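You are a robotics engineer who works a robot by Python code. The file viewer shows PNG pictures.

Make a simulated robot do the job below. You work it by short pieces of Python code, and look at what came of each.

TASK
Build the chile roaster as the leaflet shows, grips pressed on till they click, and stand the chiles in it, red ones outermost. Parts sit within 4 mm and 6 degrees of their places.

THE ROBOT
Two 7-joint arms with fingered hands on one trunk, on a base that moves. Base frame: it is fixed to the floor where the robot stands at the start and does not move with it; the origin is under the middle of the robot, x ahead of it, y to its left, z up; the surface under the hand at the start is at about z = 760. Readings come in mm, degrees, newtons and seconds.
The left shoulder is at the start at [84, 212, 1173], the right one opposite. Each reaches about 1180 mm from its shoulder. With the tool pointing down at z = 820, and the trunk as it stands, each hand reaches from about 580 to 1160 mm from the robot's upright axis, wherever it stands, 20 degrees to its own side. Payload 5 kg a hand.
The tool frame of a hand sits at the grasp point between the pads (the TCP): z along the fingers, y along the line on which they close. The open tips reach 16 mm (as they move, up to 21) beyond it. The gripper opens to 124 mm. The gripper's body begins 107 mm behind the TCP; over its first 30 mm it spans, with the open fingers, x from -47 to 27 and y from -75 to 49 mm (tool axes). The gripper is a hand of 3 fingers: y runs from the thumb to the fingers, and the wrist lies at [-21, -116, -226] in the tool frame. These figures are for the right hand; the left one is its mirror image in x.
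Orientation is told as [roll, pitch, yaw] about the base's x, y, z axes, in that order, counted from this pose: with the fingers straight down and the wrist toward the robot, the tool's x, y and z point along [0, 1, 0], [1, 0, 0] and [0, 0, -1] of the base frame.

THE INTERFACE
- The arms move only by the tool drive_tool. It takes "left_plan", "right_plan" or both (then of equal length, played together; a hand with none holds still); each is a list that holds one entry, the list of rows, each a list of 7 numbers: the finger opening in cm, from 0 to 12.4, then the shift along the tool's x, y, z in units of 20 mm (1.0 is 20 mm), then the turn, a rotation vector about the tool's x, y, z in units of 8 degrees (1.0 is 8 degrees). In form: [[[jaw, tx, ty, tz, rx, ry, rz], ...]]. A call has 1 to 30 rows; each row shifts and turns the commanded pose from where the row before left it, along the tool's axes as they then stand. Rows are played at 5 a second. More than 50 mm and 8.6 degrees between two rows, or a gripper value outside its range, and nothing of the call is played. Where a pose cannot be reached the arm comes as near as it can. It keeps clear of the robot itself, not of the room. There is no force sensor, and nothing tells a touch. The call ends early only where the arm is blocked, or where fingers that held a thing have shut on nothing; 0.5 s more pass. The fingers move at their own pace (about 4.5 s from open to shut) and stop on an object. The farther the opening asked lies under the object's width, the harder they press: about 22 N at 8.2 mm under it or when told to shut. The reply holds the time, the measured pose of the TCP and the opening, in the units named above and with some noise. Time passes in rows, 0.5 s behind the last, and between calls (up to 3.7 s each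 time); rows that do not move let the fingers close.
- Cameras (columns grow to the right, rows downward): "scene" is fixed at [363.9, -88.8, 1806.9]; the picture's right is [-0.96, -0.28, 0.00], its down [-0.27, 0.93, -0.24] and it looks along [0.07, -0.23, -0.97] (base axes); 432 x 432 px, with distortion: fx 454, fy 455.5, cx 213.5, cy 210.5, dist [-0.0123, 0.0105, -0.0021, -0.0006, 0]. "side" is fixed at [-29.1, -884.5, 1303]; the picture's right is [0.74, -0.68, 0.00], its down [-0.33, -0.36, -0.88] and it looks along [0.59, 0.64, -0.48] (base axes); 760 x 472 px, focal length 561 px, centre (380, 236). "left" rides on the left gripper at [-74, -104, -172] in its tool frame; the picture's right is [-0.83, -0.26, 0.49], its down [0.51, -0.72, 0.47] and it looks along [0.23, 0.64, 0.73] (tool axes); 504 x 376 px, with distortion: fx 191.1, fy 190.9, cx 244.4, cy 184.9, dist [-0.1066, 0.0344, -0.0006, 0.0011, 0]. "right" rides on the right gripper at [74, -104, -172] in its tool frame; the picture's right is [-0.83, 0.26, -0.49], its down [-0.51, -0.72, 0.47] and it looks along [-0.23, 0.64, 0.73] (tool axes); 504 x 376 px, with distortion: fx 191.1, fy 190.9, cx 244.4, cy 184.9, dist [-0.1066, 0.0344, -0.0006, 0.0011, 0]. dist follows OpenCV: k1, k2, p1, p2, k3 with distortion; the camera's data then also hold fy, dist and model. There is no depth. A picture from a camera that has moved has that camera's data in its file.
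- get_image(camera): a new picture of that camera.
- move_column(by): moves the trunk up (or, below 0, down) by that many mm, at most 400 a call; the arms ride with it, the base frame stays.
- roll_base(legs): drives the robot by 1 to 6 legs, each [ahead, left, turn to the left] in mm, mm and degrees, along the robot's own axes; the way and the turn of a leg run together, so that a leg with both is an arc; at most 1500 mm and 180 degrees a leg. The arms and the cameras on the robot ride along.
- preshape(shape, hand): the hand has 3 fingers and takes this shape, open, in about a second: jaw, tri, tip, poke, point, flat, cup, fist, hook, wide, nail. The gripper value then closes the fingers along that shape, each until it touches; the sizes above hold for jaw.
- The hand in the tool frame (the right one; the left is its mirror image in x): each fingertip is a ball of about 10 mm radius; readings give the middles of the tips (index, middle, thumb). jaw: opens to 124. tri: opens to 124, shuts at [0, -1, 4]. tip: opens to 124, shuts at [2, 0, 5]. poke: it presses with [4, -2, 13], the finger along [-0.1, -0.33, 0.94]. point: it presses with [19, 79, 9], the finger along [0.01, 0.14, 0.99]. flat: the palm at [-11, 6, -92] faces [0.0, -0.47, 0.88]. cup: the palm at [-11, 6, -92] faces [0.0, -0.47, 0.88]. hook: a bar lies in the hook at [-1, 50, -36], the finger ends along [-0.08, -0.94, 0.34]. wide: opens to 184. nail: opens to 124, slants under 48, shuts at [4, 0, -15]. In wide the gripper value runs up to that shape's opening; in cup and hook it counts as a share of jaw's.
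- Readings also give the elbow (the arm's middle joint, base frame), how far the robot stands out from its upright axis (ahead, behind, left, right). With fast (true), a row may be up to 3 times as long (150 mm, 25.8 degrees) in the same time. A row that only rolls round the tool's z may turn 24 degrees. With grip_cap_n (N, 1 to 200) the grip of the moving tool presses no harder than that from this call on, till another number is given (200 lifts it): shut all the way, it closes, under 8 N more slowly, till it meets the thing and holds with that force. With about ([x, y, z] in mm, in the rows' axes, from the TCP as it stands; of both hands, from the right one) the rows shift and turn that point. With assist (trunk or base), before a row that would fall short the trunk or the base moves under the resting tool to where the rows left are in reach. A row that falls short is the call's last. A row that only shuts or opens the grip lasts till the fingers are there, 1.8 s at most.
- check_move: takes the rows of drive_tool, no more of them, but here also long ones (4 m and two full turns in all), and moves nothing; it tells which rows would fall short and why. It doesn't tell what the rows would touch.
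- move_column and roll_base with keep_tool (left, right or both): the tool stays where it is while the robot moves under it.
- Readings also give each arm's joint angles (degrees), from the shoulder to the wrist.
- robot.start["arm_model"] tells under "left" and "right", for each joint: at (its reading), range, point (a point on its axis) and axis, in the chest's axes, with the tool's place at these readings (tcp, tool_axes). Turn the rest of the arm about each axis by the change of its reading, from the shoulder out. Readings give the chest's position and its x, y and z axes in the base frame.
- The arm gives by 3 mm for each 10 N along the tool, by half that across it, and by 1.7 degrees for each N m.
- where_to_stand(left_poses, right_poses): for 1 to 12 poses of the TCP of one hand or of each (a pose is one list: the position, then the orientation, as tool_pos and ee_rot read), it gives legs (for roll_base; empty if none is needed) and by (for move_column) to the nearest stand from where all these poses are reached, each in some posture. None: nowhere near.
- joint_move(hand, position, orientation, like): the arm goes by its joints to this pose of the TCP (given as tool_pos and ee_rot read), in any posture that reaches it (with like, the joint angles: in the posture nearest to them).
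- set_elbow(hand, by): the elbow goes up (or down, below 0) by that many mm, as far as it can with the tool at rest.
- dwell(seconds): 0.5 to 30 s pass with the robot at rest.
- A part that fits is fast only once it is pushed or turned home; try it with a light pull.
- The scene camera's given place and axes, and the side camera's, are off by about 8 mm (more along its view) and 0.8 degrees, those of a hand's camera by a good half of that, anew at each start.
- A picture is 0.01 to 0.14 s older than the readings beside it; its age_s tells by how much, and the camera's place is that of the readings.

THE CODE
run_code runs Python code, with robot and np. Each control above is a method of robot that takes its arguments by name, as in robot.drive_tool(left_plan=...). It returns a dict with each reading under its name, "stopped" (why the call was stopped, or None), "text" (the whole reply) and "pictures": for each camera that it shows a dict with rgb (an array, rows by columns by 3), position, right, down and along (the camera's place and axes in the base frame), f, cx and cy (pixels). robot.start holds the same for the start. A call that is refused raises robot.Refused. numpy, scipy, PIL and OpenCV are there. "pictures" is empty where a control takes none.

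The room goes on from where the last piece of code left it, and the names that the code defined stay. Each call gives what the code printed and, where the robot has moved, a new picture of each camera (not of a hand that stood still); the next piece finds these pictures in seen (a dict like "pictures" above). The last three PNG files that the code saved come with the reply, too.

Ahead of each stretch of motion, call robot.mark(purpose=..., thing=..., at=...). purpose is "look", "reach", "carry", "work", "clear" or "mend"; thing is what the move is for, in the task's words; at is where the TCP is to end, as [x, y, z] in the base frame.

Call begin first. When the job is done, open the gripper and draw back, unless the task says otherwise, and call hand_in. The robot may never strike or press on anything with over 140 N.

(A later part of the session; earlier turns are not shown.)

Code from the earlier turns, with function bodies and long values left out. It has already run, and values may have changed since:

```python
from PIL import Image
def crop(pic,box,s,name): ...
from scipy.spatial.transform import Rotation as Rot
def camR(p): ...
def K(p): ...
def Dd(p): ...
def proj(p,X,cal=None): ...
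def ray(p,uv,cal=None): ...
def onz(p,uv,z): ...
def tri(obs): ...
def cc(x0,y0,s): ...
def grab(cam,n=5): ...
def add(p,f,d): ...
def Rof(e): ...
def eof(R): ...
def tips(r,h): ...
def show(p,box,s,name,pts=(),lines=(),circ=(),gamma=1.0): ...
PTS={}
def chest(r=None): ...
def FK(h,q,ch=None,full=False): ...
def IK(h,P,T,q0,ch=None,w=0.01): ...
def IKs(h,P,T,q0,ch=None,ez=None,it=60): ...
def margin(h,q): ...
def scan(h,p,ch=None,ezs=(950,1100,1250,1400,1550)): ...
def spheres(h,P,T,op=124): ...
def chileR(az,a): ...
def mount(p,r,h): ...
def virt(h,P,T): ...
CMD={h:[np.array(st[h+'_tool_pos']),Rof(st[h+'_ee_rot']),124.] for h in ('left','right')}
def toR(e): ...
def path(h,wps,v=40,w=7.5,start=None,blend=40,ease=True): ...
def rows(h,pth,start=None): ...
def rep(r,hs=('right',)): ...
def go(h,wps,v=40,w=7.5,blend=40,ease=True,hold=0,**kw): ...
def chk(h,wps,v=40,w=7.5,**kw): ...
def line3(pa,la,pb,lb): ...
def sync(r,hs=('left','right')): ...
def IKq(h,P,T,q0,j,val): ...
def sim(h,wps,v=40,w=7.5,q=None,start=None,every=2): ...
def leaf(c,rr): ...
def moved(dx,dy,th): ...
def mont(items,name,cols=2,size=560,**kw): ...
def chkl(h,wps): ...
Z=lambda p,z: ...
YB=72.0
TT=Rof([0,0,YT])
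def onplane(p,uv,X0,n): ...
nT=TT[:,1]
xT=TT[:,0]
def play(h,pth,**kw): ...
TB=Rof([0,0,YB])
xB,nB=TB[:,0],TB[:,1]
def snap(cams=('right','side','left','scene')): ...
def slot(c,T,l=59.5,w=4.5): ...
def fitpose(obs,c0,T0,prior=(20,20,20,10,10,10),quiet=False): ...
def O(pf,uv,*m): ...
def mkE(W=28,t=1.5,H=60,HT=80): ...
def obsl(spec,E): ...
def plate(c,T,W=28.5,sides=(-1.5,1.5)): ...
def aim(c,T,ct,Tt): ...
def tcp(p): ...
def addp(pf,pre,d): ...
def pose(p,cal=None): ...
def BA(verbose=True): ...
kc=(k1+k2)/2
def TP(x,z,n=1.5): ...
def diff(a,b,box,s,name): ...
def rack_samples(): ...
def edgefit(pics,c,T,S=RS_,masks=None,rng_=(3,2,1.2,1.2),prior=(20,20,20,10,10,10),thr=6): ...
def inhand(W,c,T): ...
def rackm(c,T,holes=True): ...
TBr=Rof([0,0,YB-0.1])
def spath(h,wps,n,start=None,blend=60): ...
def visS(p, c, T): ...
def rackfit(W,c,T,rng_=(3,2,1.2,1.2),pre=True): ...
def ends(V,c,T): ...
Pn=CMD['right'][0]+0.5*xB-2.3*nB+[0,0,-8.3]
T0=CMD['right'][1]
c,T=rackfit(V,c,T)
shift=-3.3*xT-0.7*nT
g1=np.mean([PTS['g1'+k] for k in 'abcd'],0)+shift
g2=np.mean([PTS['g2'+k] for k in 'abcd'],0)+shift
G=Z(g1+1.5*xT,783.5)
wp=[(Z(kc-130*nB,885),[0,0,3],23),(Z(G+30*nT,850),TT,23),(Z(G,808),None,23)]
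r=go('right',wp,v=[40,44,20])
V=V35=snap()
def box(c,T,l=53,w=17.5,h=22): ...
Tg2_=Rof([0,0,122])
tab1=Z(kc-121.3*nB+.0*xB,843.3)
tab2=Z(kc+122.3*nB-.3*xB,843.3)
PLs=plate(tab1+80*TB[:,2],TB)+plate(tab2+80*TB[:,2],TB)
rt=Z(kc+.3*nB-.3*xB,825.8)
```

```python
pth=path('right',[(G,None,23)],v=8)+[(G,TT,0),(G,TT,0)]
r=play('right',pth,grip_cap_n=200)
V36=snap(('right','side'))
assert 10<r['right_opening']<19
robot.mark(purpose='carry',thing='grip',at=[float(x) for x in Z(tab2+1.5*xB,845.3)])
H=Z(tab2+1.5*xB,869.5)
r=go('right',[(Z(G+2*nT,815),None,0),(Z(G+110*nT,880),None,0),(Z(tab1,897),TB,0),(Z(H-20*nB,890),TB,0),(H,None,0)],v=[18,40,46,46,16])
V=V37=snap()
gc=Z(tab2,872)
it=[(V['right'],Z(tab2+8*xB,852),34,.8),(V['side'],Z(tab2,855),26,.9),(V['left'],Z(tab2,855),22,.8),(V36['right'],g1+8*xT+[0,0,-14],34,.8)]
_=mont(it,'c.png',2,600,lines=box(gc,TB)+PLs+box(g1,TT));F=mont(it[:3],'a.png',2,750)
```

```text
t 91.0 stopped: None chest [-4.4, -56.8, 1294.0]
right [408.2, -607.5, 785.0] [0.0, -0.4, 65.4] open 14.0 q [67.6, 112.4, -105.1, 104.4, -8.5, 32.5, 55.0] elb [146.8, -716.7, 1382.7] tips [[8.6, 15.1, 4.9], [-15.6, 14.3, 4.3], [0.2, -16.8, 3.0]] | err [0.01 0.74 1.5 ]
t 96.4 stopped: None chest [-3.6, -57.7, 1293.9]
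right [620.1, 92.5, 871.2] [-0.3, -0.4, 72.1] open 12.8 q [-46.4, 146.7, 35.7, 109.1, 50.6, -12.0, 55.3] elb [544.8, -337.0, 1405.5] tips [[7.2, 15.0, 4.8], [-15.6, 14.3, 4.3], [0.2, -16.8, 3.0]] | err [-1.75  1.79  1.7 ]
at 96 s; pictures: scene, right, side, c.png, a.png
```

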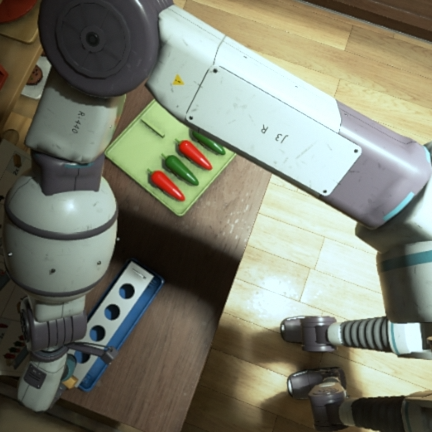

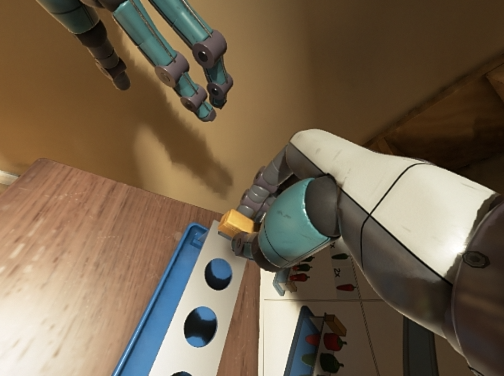

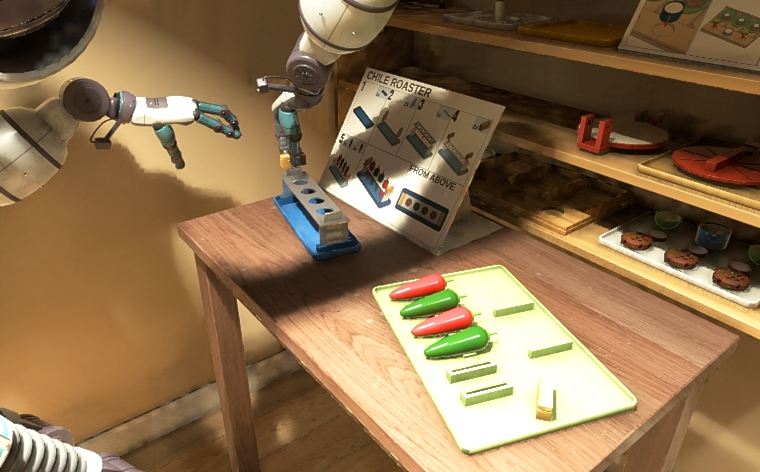

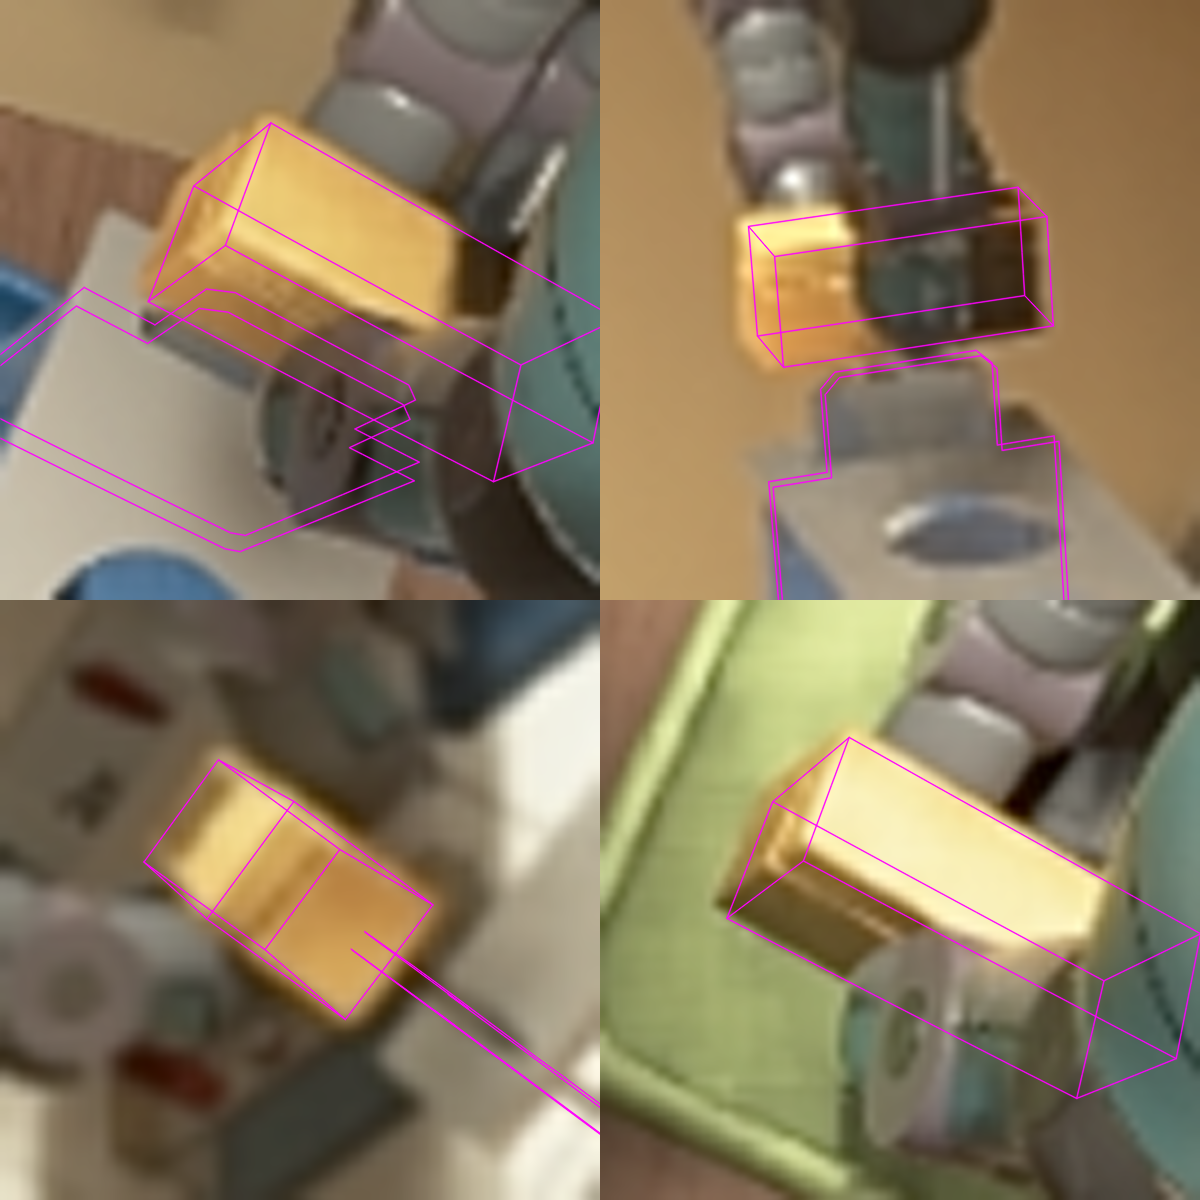

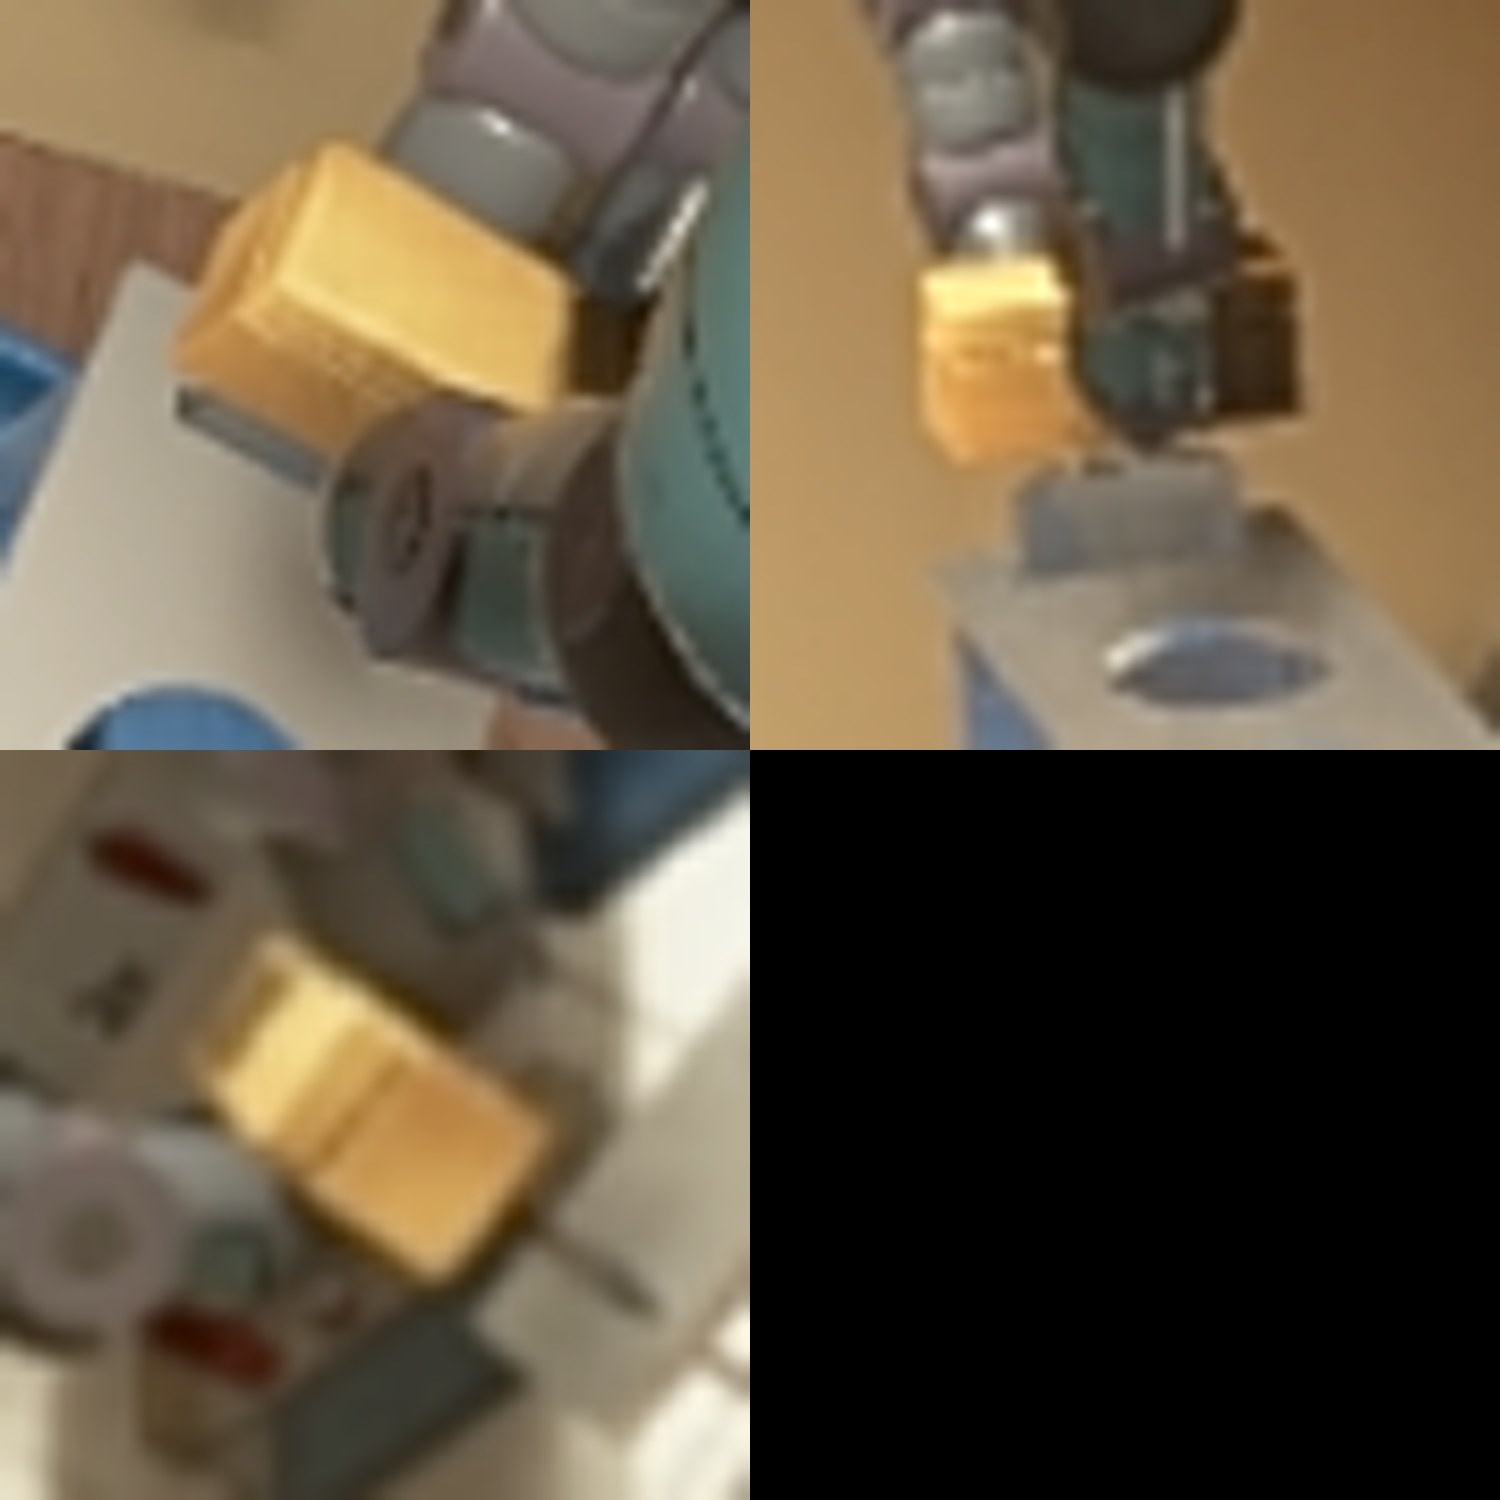

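```python
Pn=CMD['right'][0]-1.0*xB-0.9*nB+[0,0,-5]
r=go('right',[(Pn,None,0)],v=2.6)
V=V38=snap(('right','side','left'))
gc=Z(tab2-1*nB,866.5)
it=[(V['right'],Z(tab2+8*xB,848),26,.8),(V['side'],Z(tab2,850),20,.9),(V['left'],Z(tab2,848),16,.8)]
PLs=plate(tab1+80*TB[:,2],TB)+plate(tab2-1*nB+80*TB[:,2],TB)
_=mont(it,'c.png',3,520,lines=box(gc,TB,54,18)+PLs+rackm(rt-.5*nB,TB));F=mont(it[:3],'a.png',3,520)
```

```text
t 97.2 stopped: None chest [-3.6, -57.4, 1293.5]
right [623.0, 90.4, 865.3] [-0.1, -0.3, 72.1] open 12.8 q [-48.1, 145.3, 37.6, 108.8, 53.5, -13.2, 50.8] elb [546.0, -346.0, 1393.9] tips [[7.2, 15.0, 4.8], [-15.6, 14.3, 4.3], [0.2, -16.8, 3.0]] | err [0.48 0.86 0.8 ]
at 97 s; pictures: scene, right, side, c.png, a.png
```

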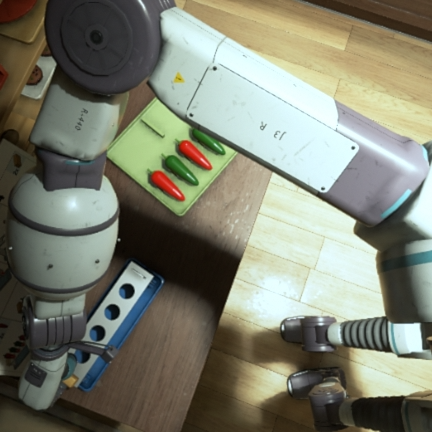

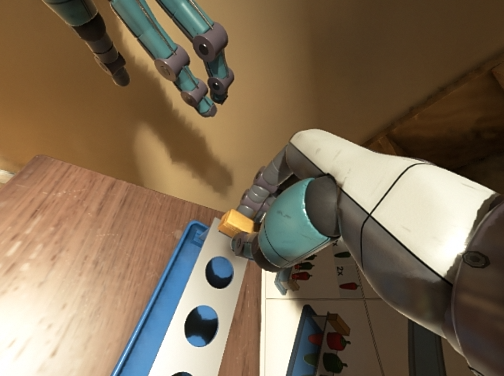

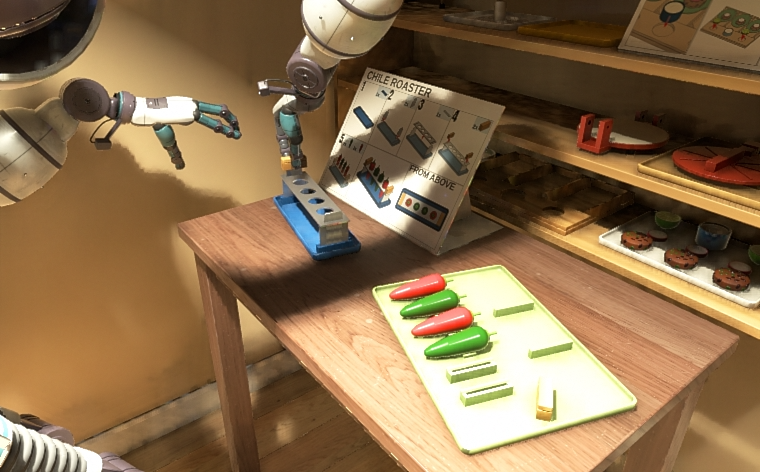

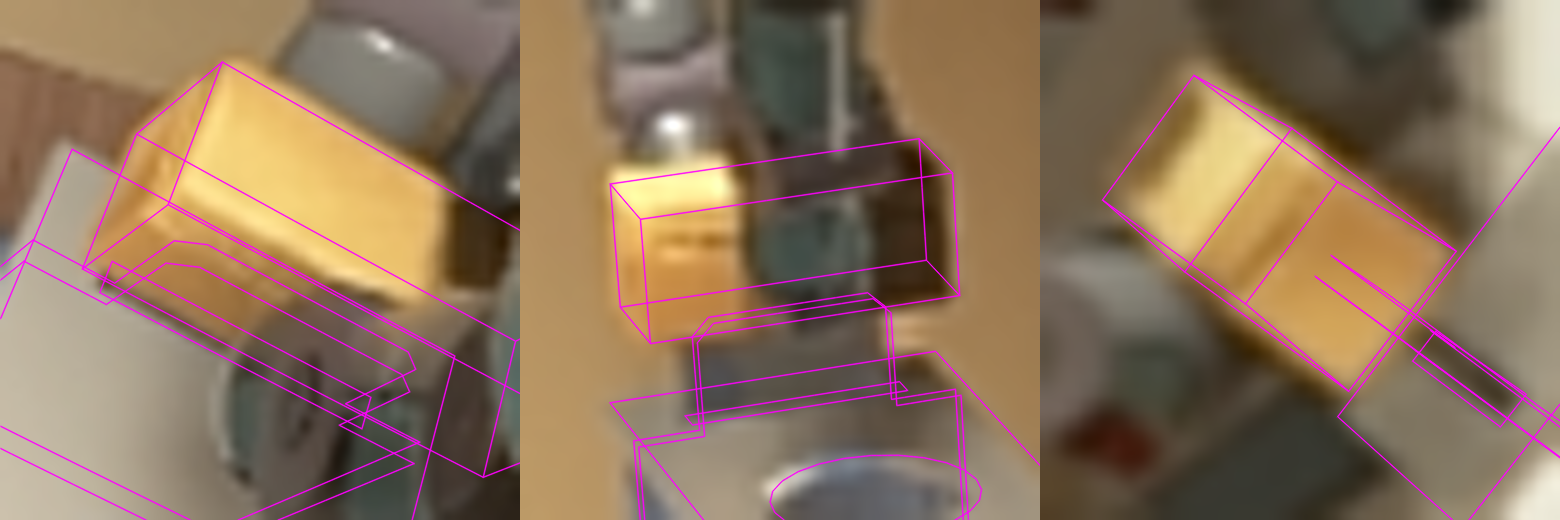

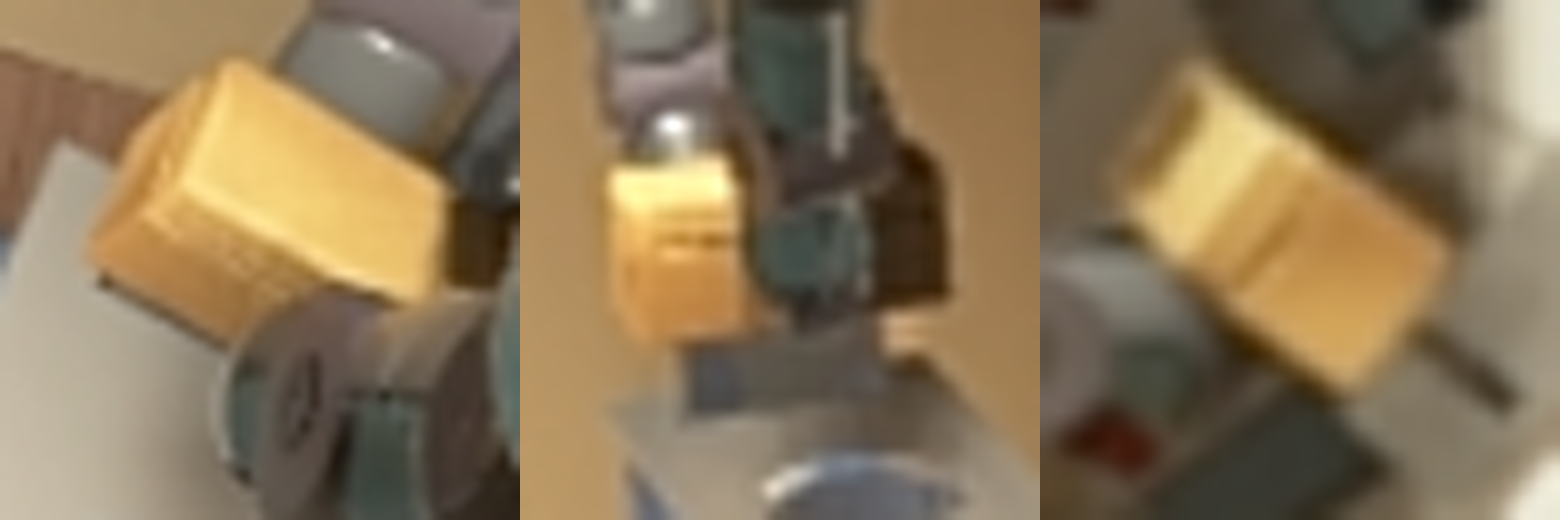

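```python
Pn=CMD['right'][0]+0.6*xB
r=go('right',[(Pn+[0,0,-1],None,0),(Pn+[0,0,-9],None,0)],v=2.2)
V=V39=snap(('right','side','left'))
def gview(V,tab,ztop,hw=(26,20,16)):
    it=[(V['right'],Z(tab+8*xB,ztop-16),hw[0],.8),(V['side'],Z(tab,ztop-14),hw[1],.9),(V['left'],Z(tab,ztop-16),hw[2],.8)]
    mont(it,'c.png',3,520,lines=box(Z(tab,ztop),TB,54,18)+rackm(rt,TB));F=mont(it,'a.png',3,520)
    Image.fromarray(np.vstack([np.array(Image.open('a.png')),np.array(Image.open('c.png'))])).save('a.png');import os;os.remove('c.png');return F
F=gview(V,tab2-nB,857.5)
```

```text
t 98.5 stopped: None chest [-5.8, -57.9, 1294.3]
right [623.1, 91.3, 863.0] [-0.5, -0.6, 72.1] open 13.0 q [-48.8, 144.9, 38.2, 108.5, 52.7, -13.4, 50.9] elb [548.5, -347.1, 1388.1] tips [[6.5, 14.7, 6.0], [-16.1, 14.9, 3.3], [0.2, -16.8, 3.0]] | err [1.15 1.57 7.5 ]
at 99 s; pictures: scene, side, a.png
```

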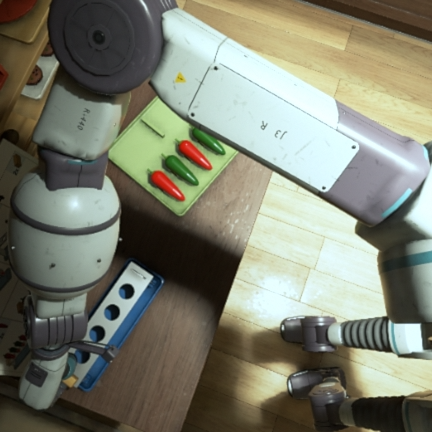

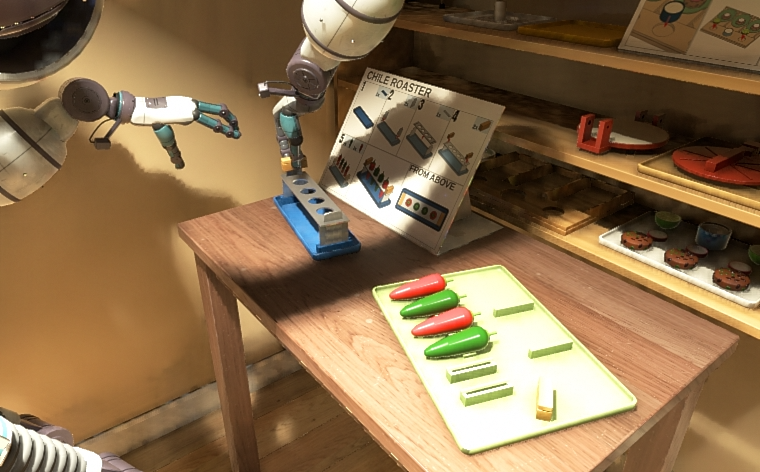

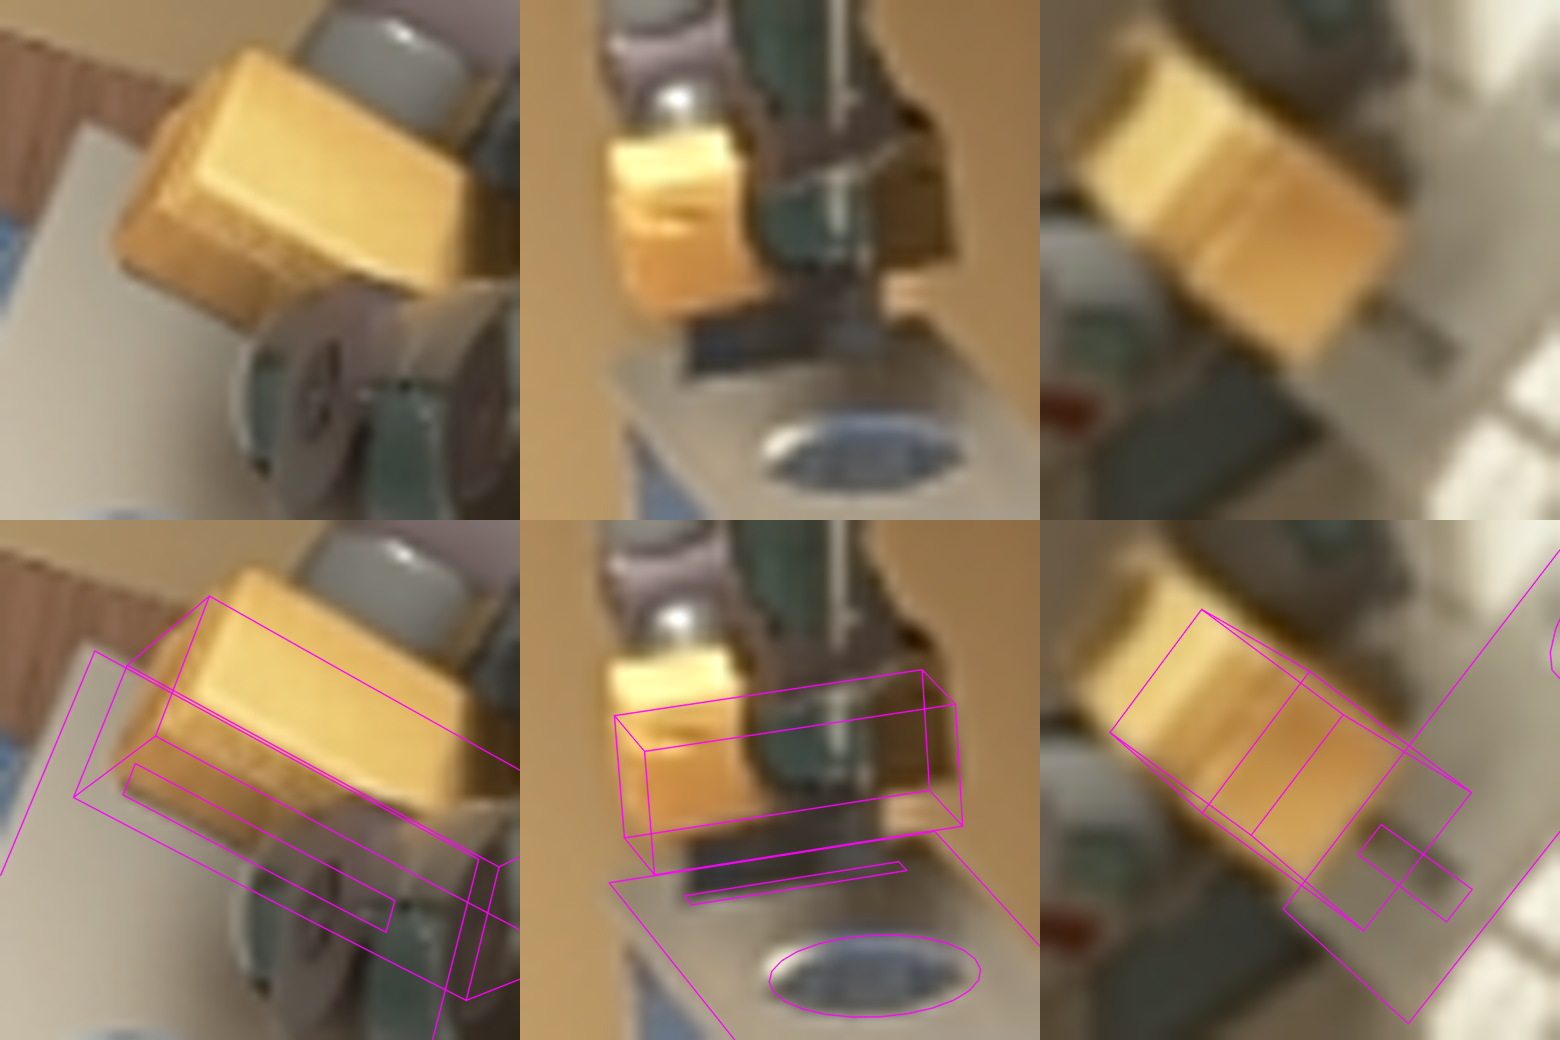

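```python
P0=CMD['right'][0].copy();Tn=Rof([0,0,YB+2.6]);P1=P0+0.4*nB
pth=[(P0+[0,0,4],TB,0),(P0+[0,0,6.5],TB,0),(P1+[0,0,6.5],Tn,0),(P1+[0,0,5.5],Tn,0),(P1+[0,0,4],Tn,0),(P1+[0,0,2.5],Tn,0)]
r=play('right',pth)
V=V40=snap(('right','side','left'))
F=gview(V,tab2-nB,860)
```

```text
t 100.1 stopped: None chest [-4.2, -57.4, 1293.0]
right [623.0, 90.0, 859.8] [0.1, -0.2, 74.4] open 12.6 q [-48.4, 145.8, 37.0, 107.6, 60.4, -10.9, 42.2] elb [547.5, -342.5, 1389.8] tips [[6.5, 14.7, 6.0], [-16.1, 14.4, 4.0], [0.2, -16.8, 3.0]] | err [ 0.92 -0.11  1.8 ]
at 100 s; pictures: scene, right, side, a.png
```

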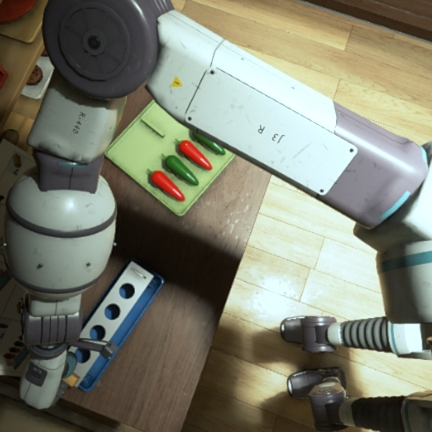

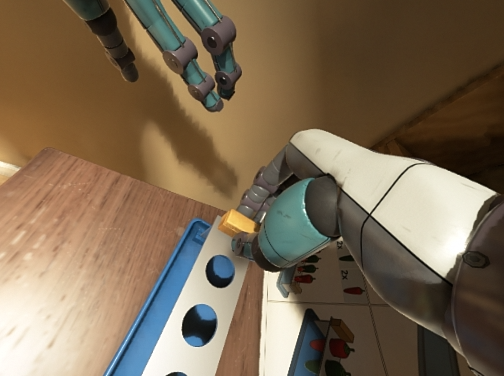

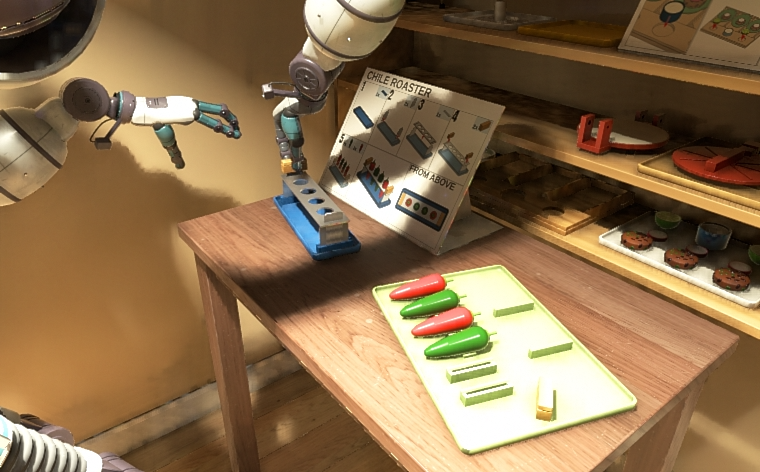

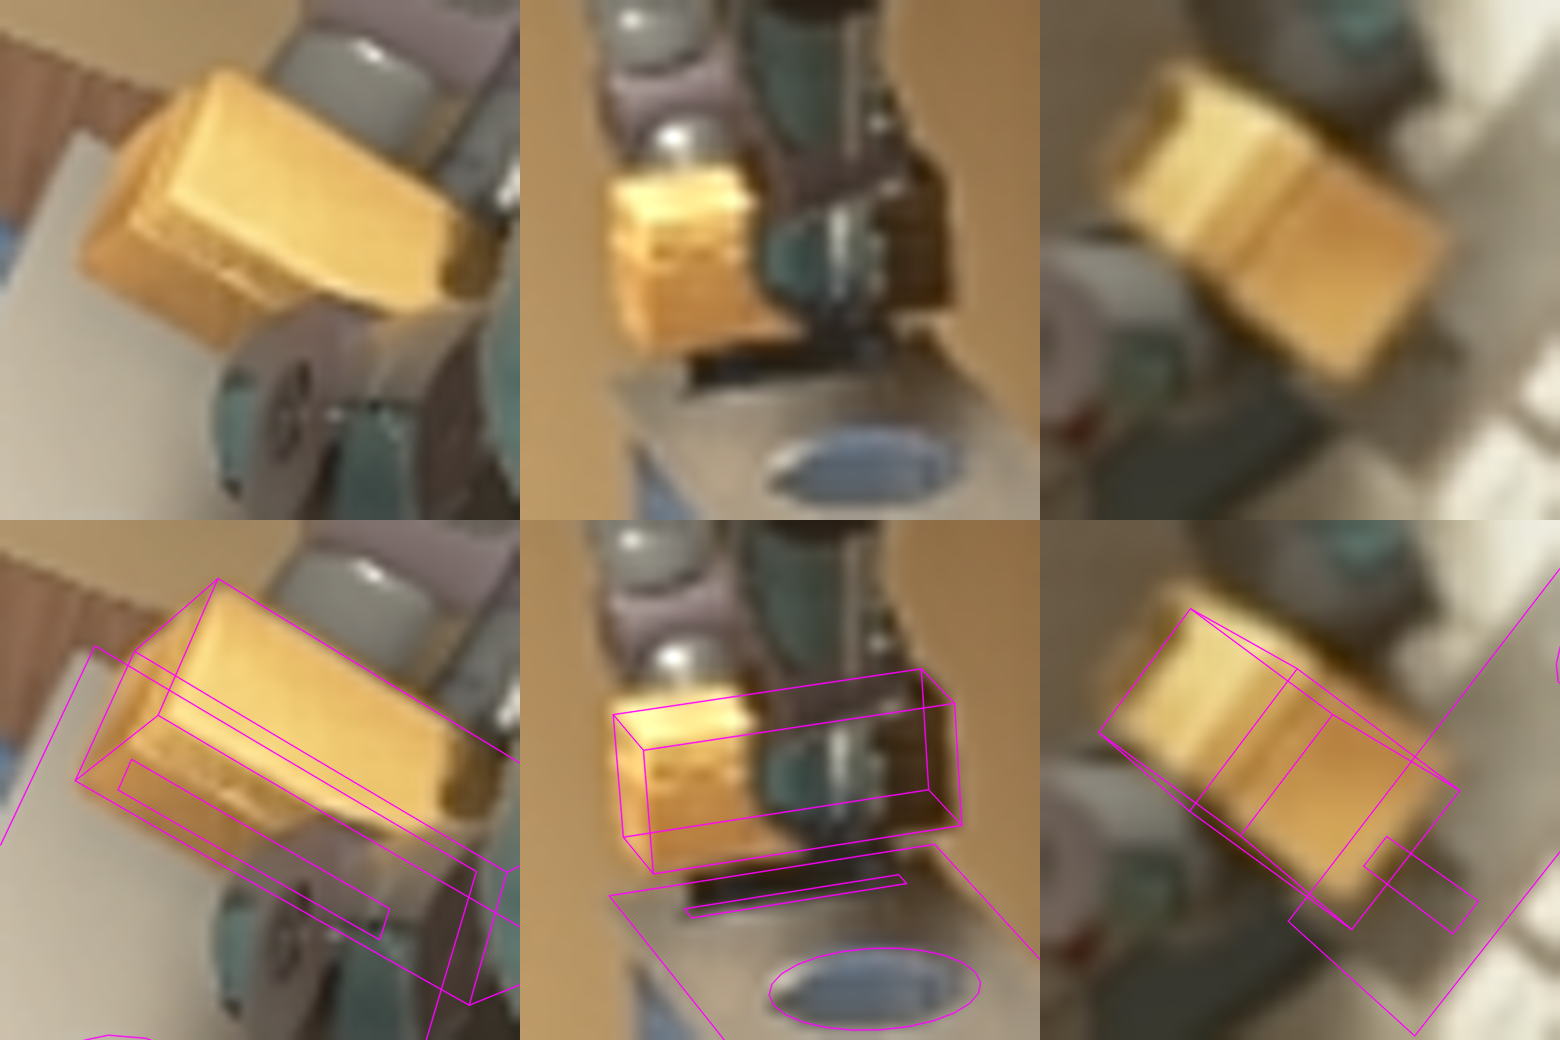

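```python
P1=CMD['right'][0]+0.7*nB
r=go('right',[(Z(P1,845.5),None,0)],v=3.2)
V41=snap(('right','side','left'))
robot.mark(purpose='work',thing='grip',at=[float(x) for x in Z(P1,846)])
r=go('right',[(Z(P1,836.5),None,0)],v=2.5,hold=1)
V=V42=snap(('right','side','left'))
F=gview(V41,tab2-nB,848);Image.open('a.png').save('b.png');F=gview(V,tab2-nB,848)
```

```text
t 101.4 stopped: None chest [-4.6, -57.7, 1293.2]
right [623.1, 90.7, 849.0] [0.1, -0.2, 74.4] open 12.6 q [-50.3, 145.5, 38.1, 106.7, 59.0, -11.3, 42.5] elb [551.5, -341.9, 1377.6] tips [[6.5, 14.7, 6.0], [-16.1, 14.4, 4.0], [0.2, -16.8, 3.0]] | err [ 0.81 -0.07  3.5 ]
t 102.6 stopped: None chest [-6.3, -59.0, 1294.7]
right [622.1, 92.9, 846.2] [0.0, -0.5, 74.5] open 13.4 q [-51.0, 145.4, 38.7, 106.4, 58.4, -11.5, 42.7] elb [551.7, -340.3, 1374.5] tips [[6.5, 14.7, 6.0], [-16.1, 14.4, 4.0], [-1.4, -16.5, 3.0]] | err [-0.19  2.13  9.7 ]
at 103 s; pictures: scene, right, side, b.png, a.png
```

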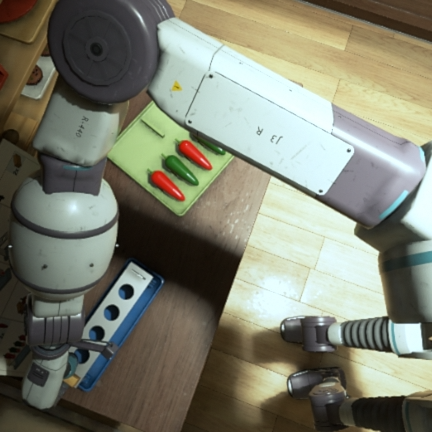

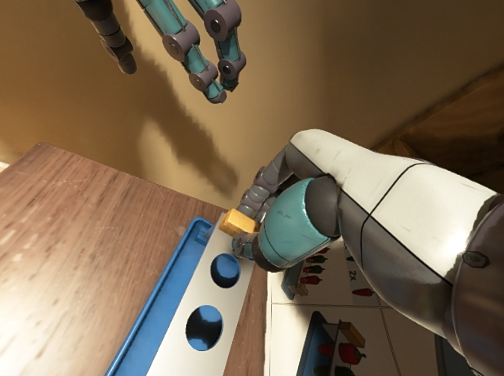

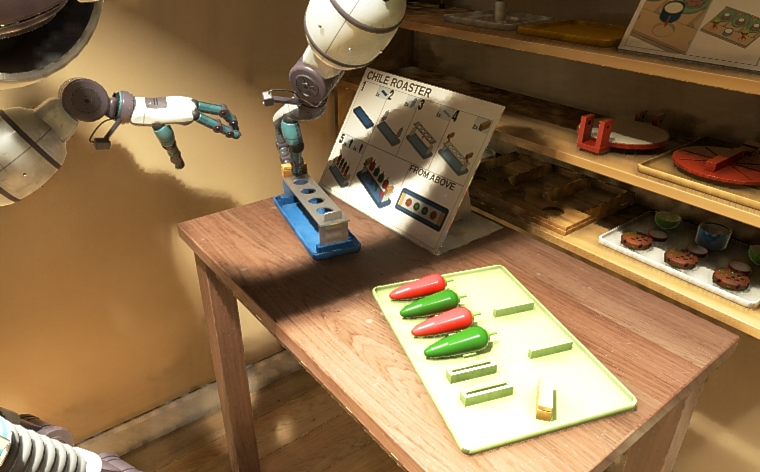

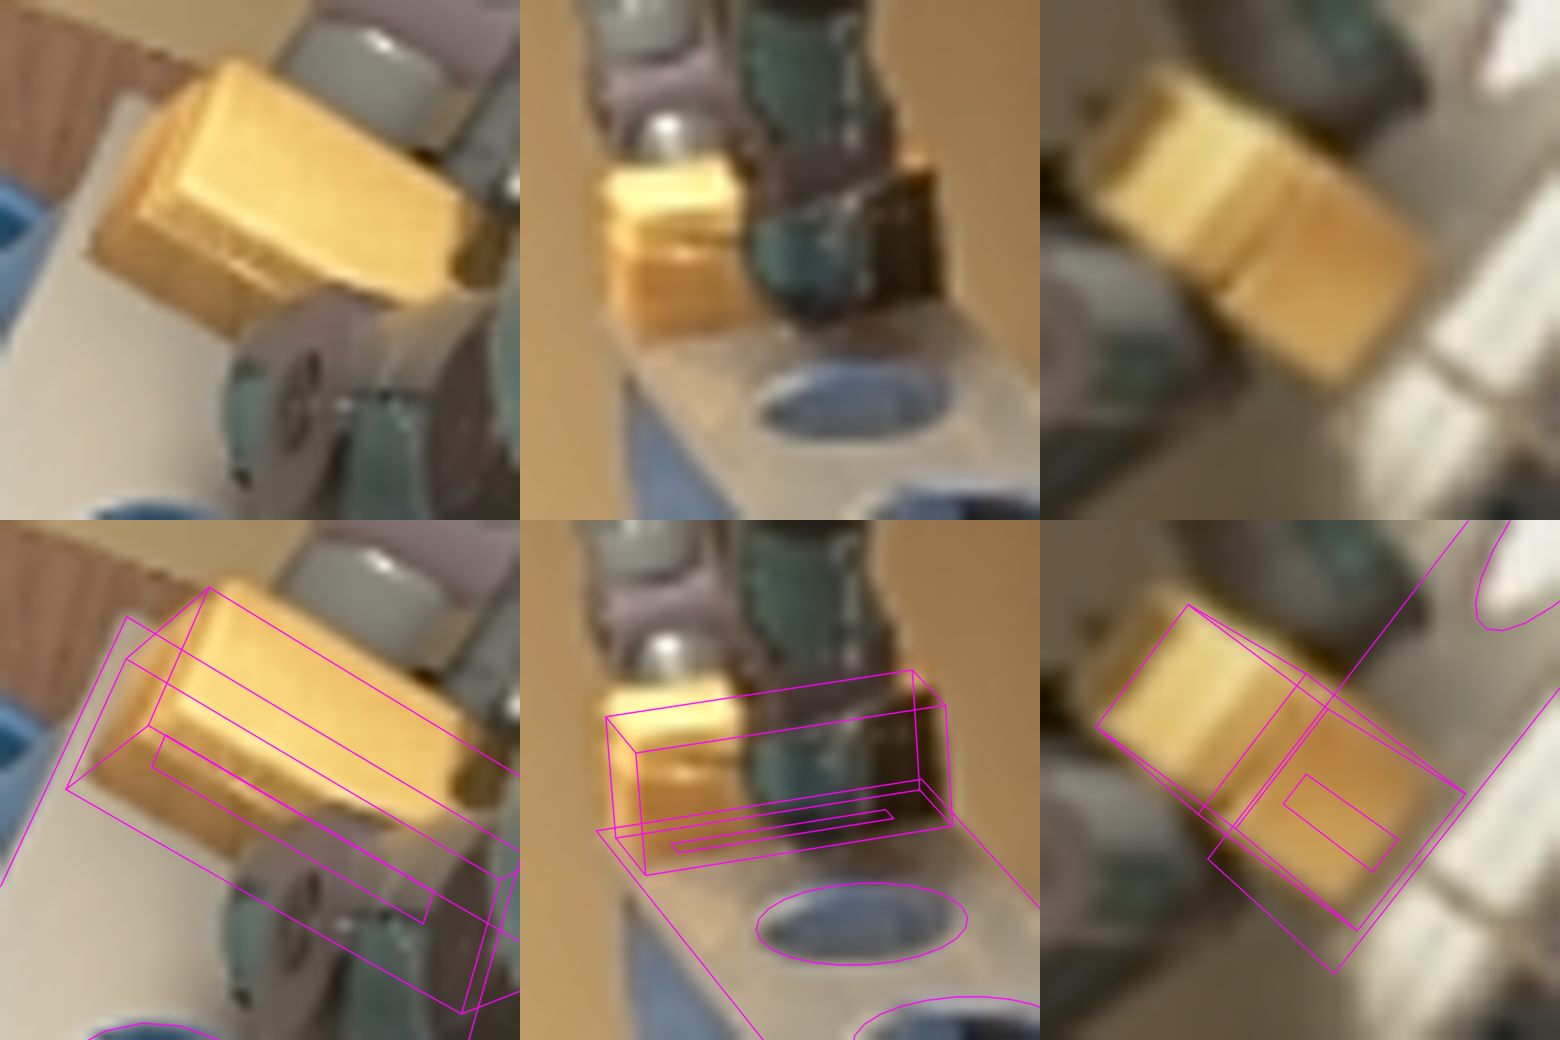

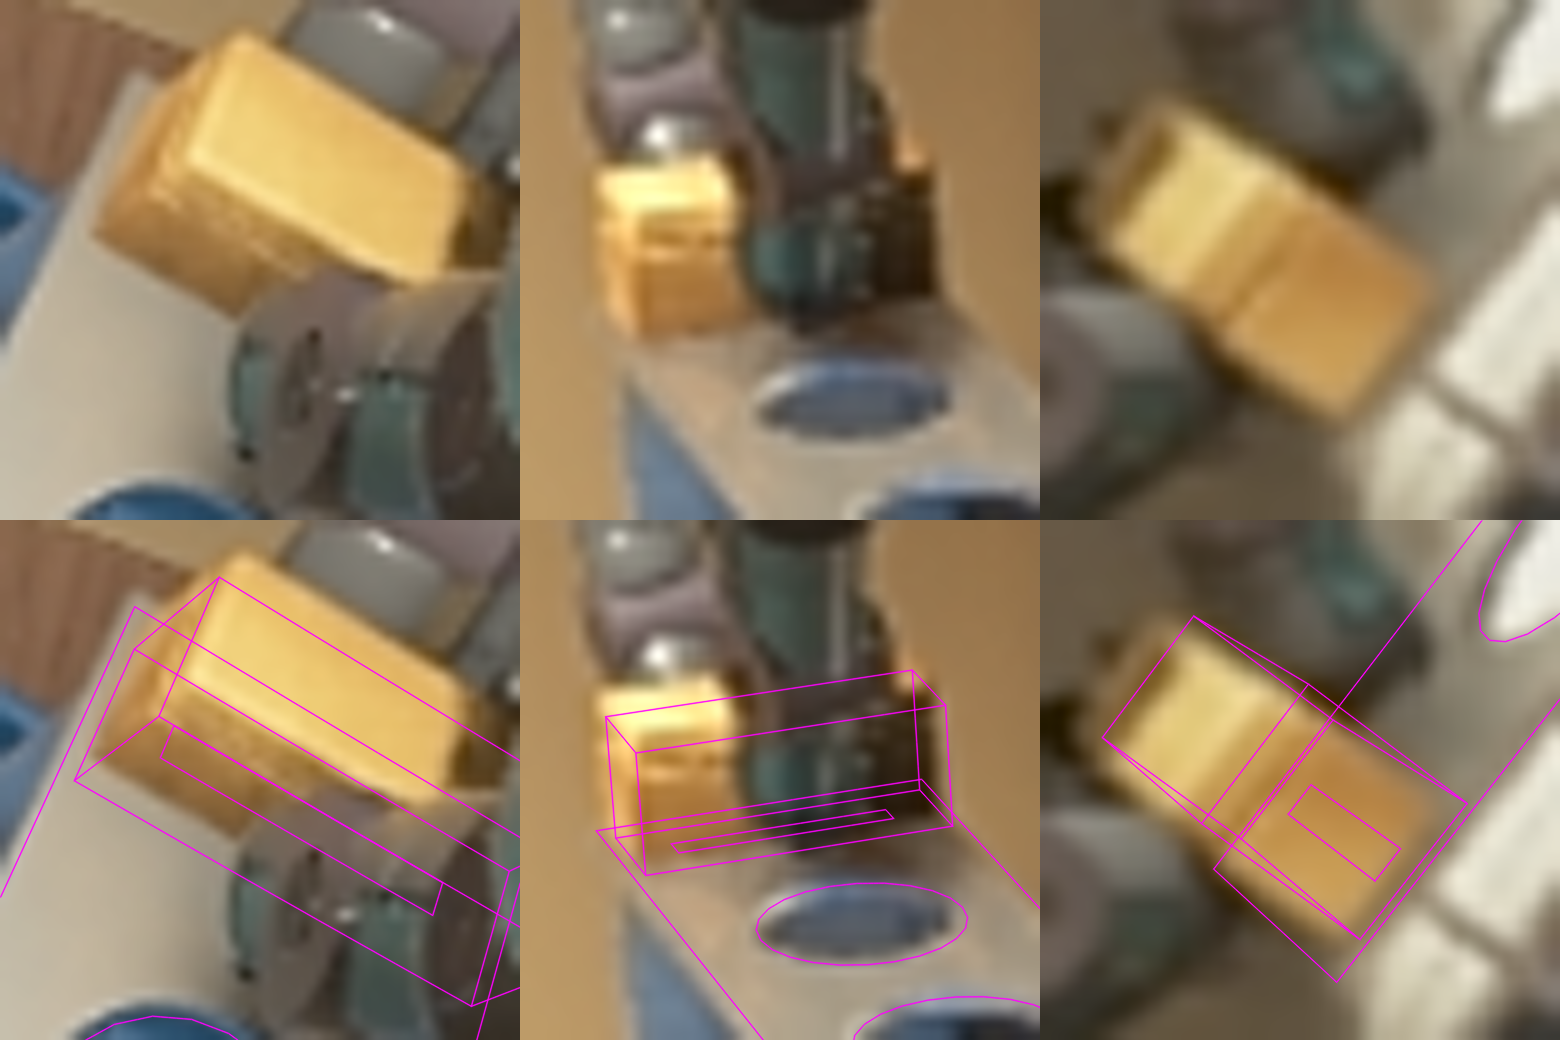

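```python
P1=CMD['right'][0].copy()
r=go('right',[(Z(P1,853.5),None,0)],v=4)
V=V43=snap(('right','side','left'))
F=gview(V,tab2-nB,848)
_=mont([(W[k],Z(tab2,820),hw,.8) for k,hw in (('side',28),('left',28)) for W in (V41,V42,V43)],'b.png',3,520,lines=rackm(rt,TB))
```

```text
t 104.3 stopped: None chest [-4.3, -57.8, 1295.1]
right [621.5, 92.1, 854.9] [0.1, -0.3, 74.5] open 12.3 q [-49.3, 145.6, 37.6, 107.1, 59.6, -11.1, 42.5] elb [548.1, -342.2, 1384.4] tips [[6.8, 15.7, 5.3], [-16.1, 14.4, 4.0], [-1.4, -16.5, 3.0]] | err [-0.79  1.33  1.4 ]
at 104 s; pictures: scene, right, side, a.png, b.png
```

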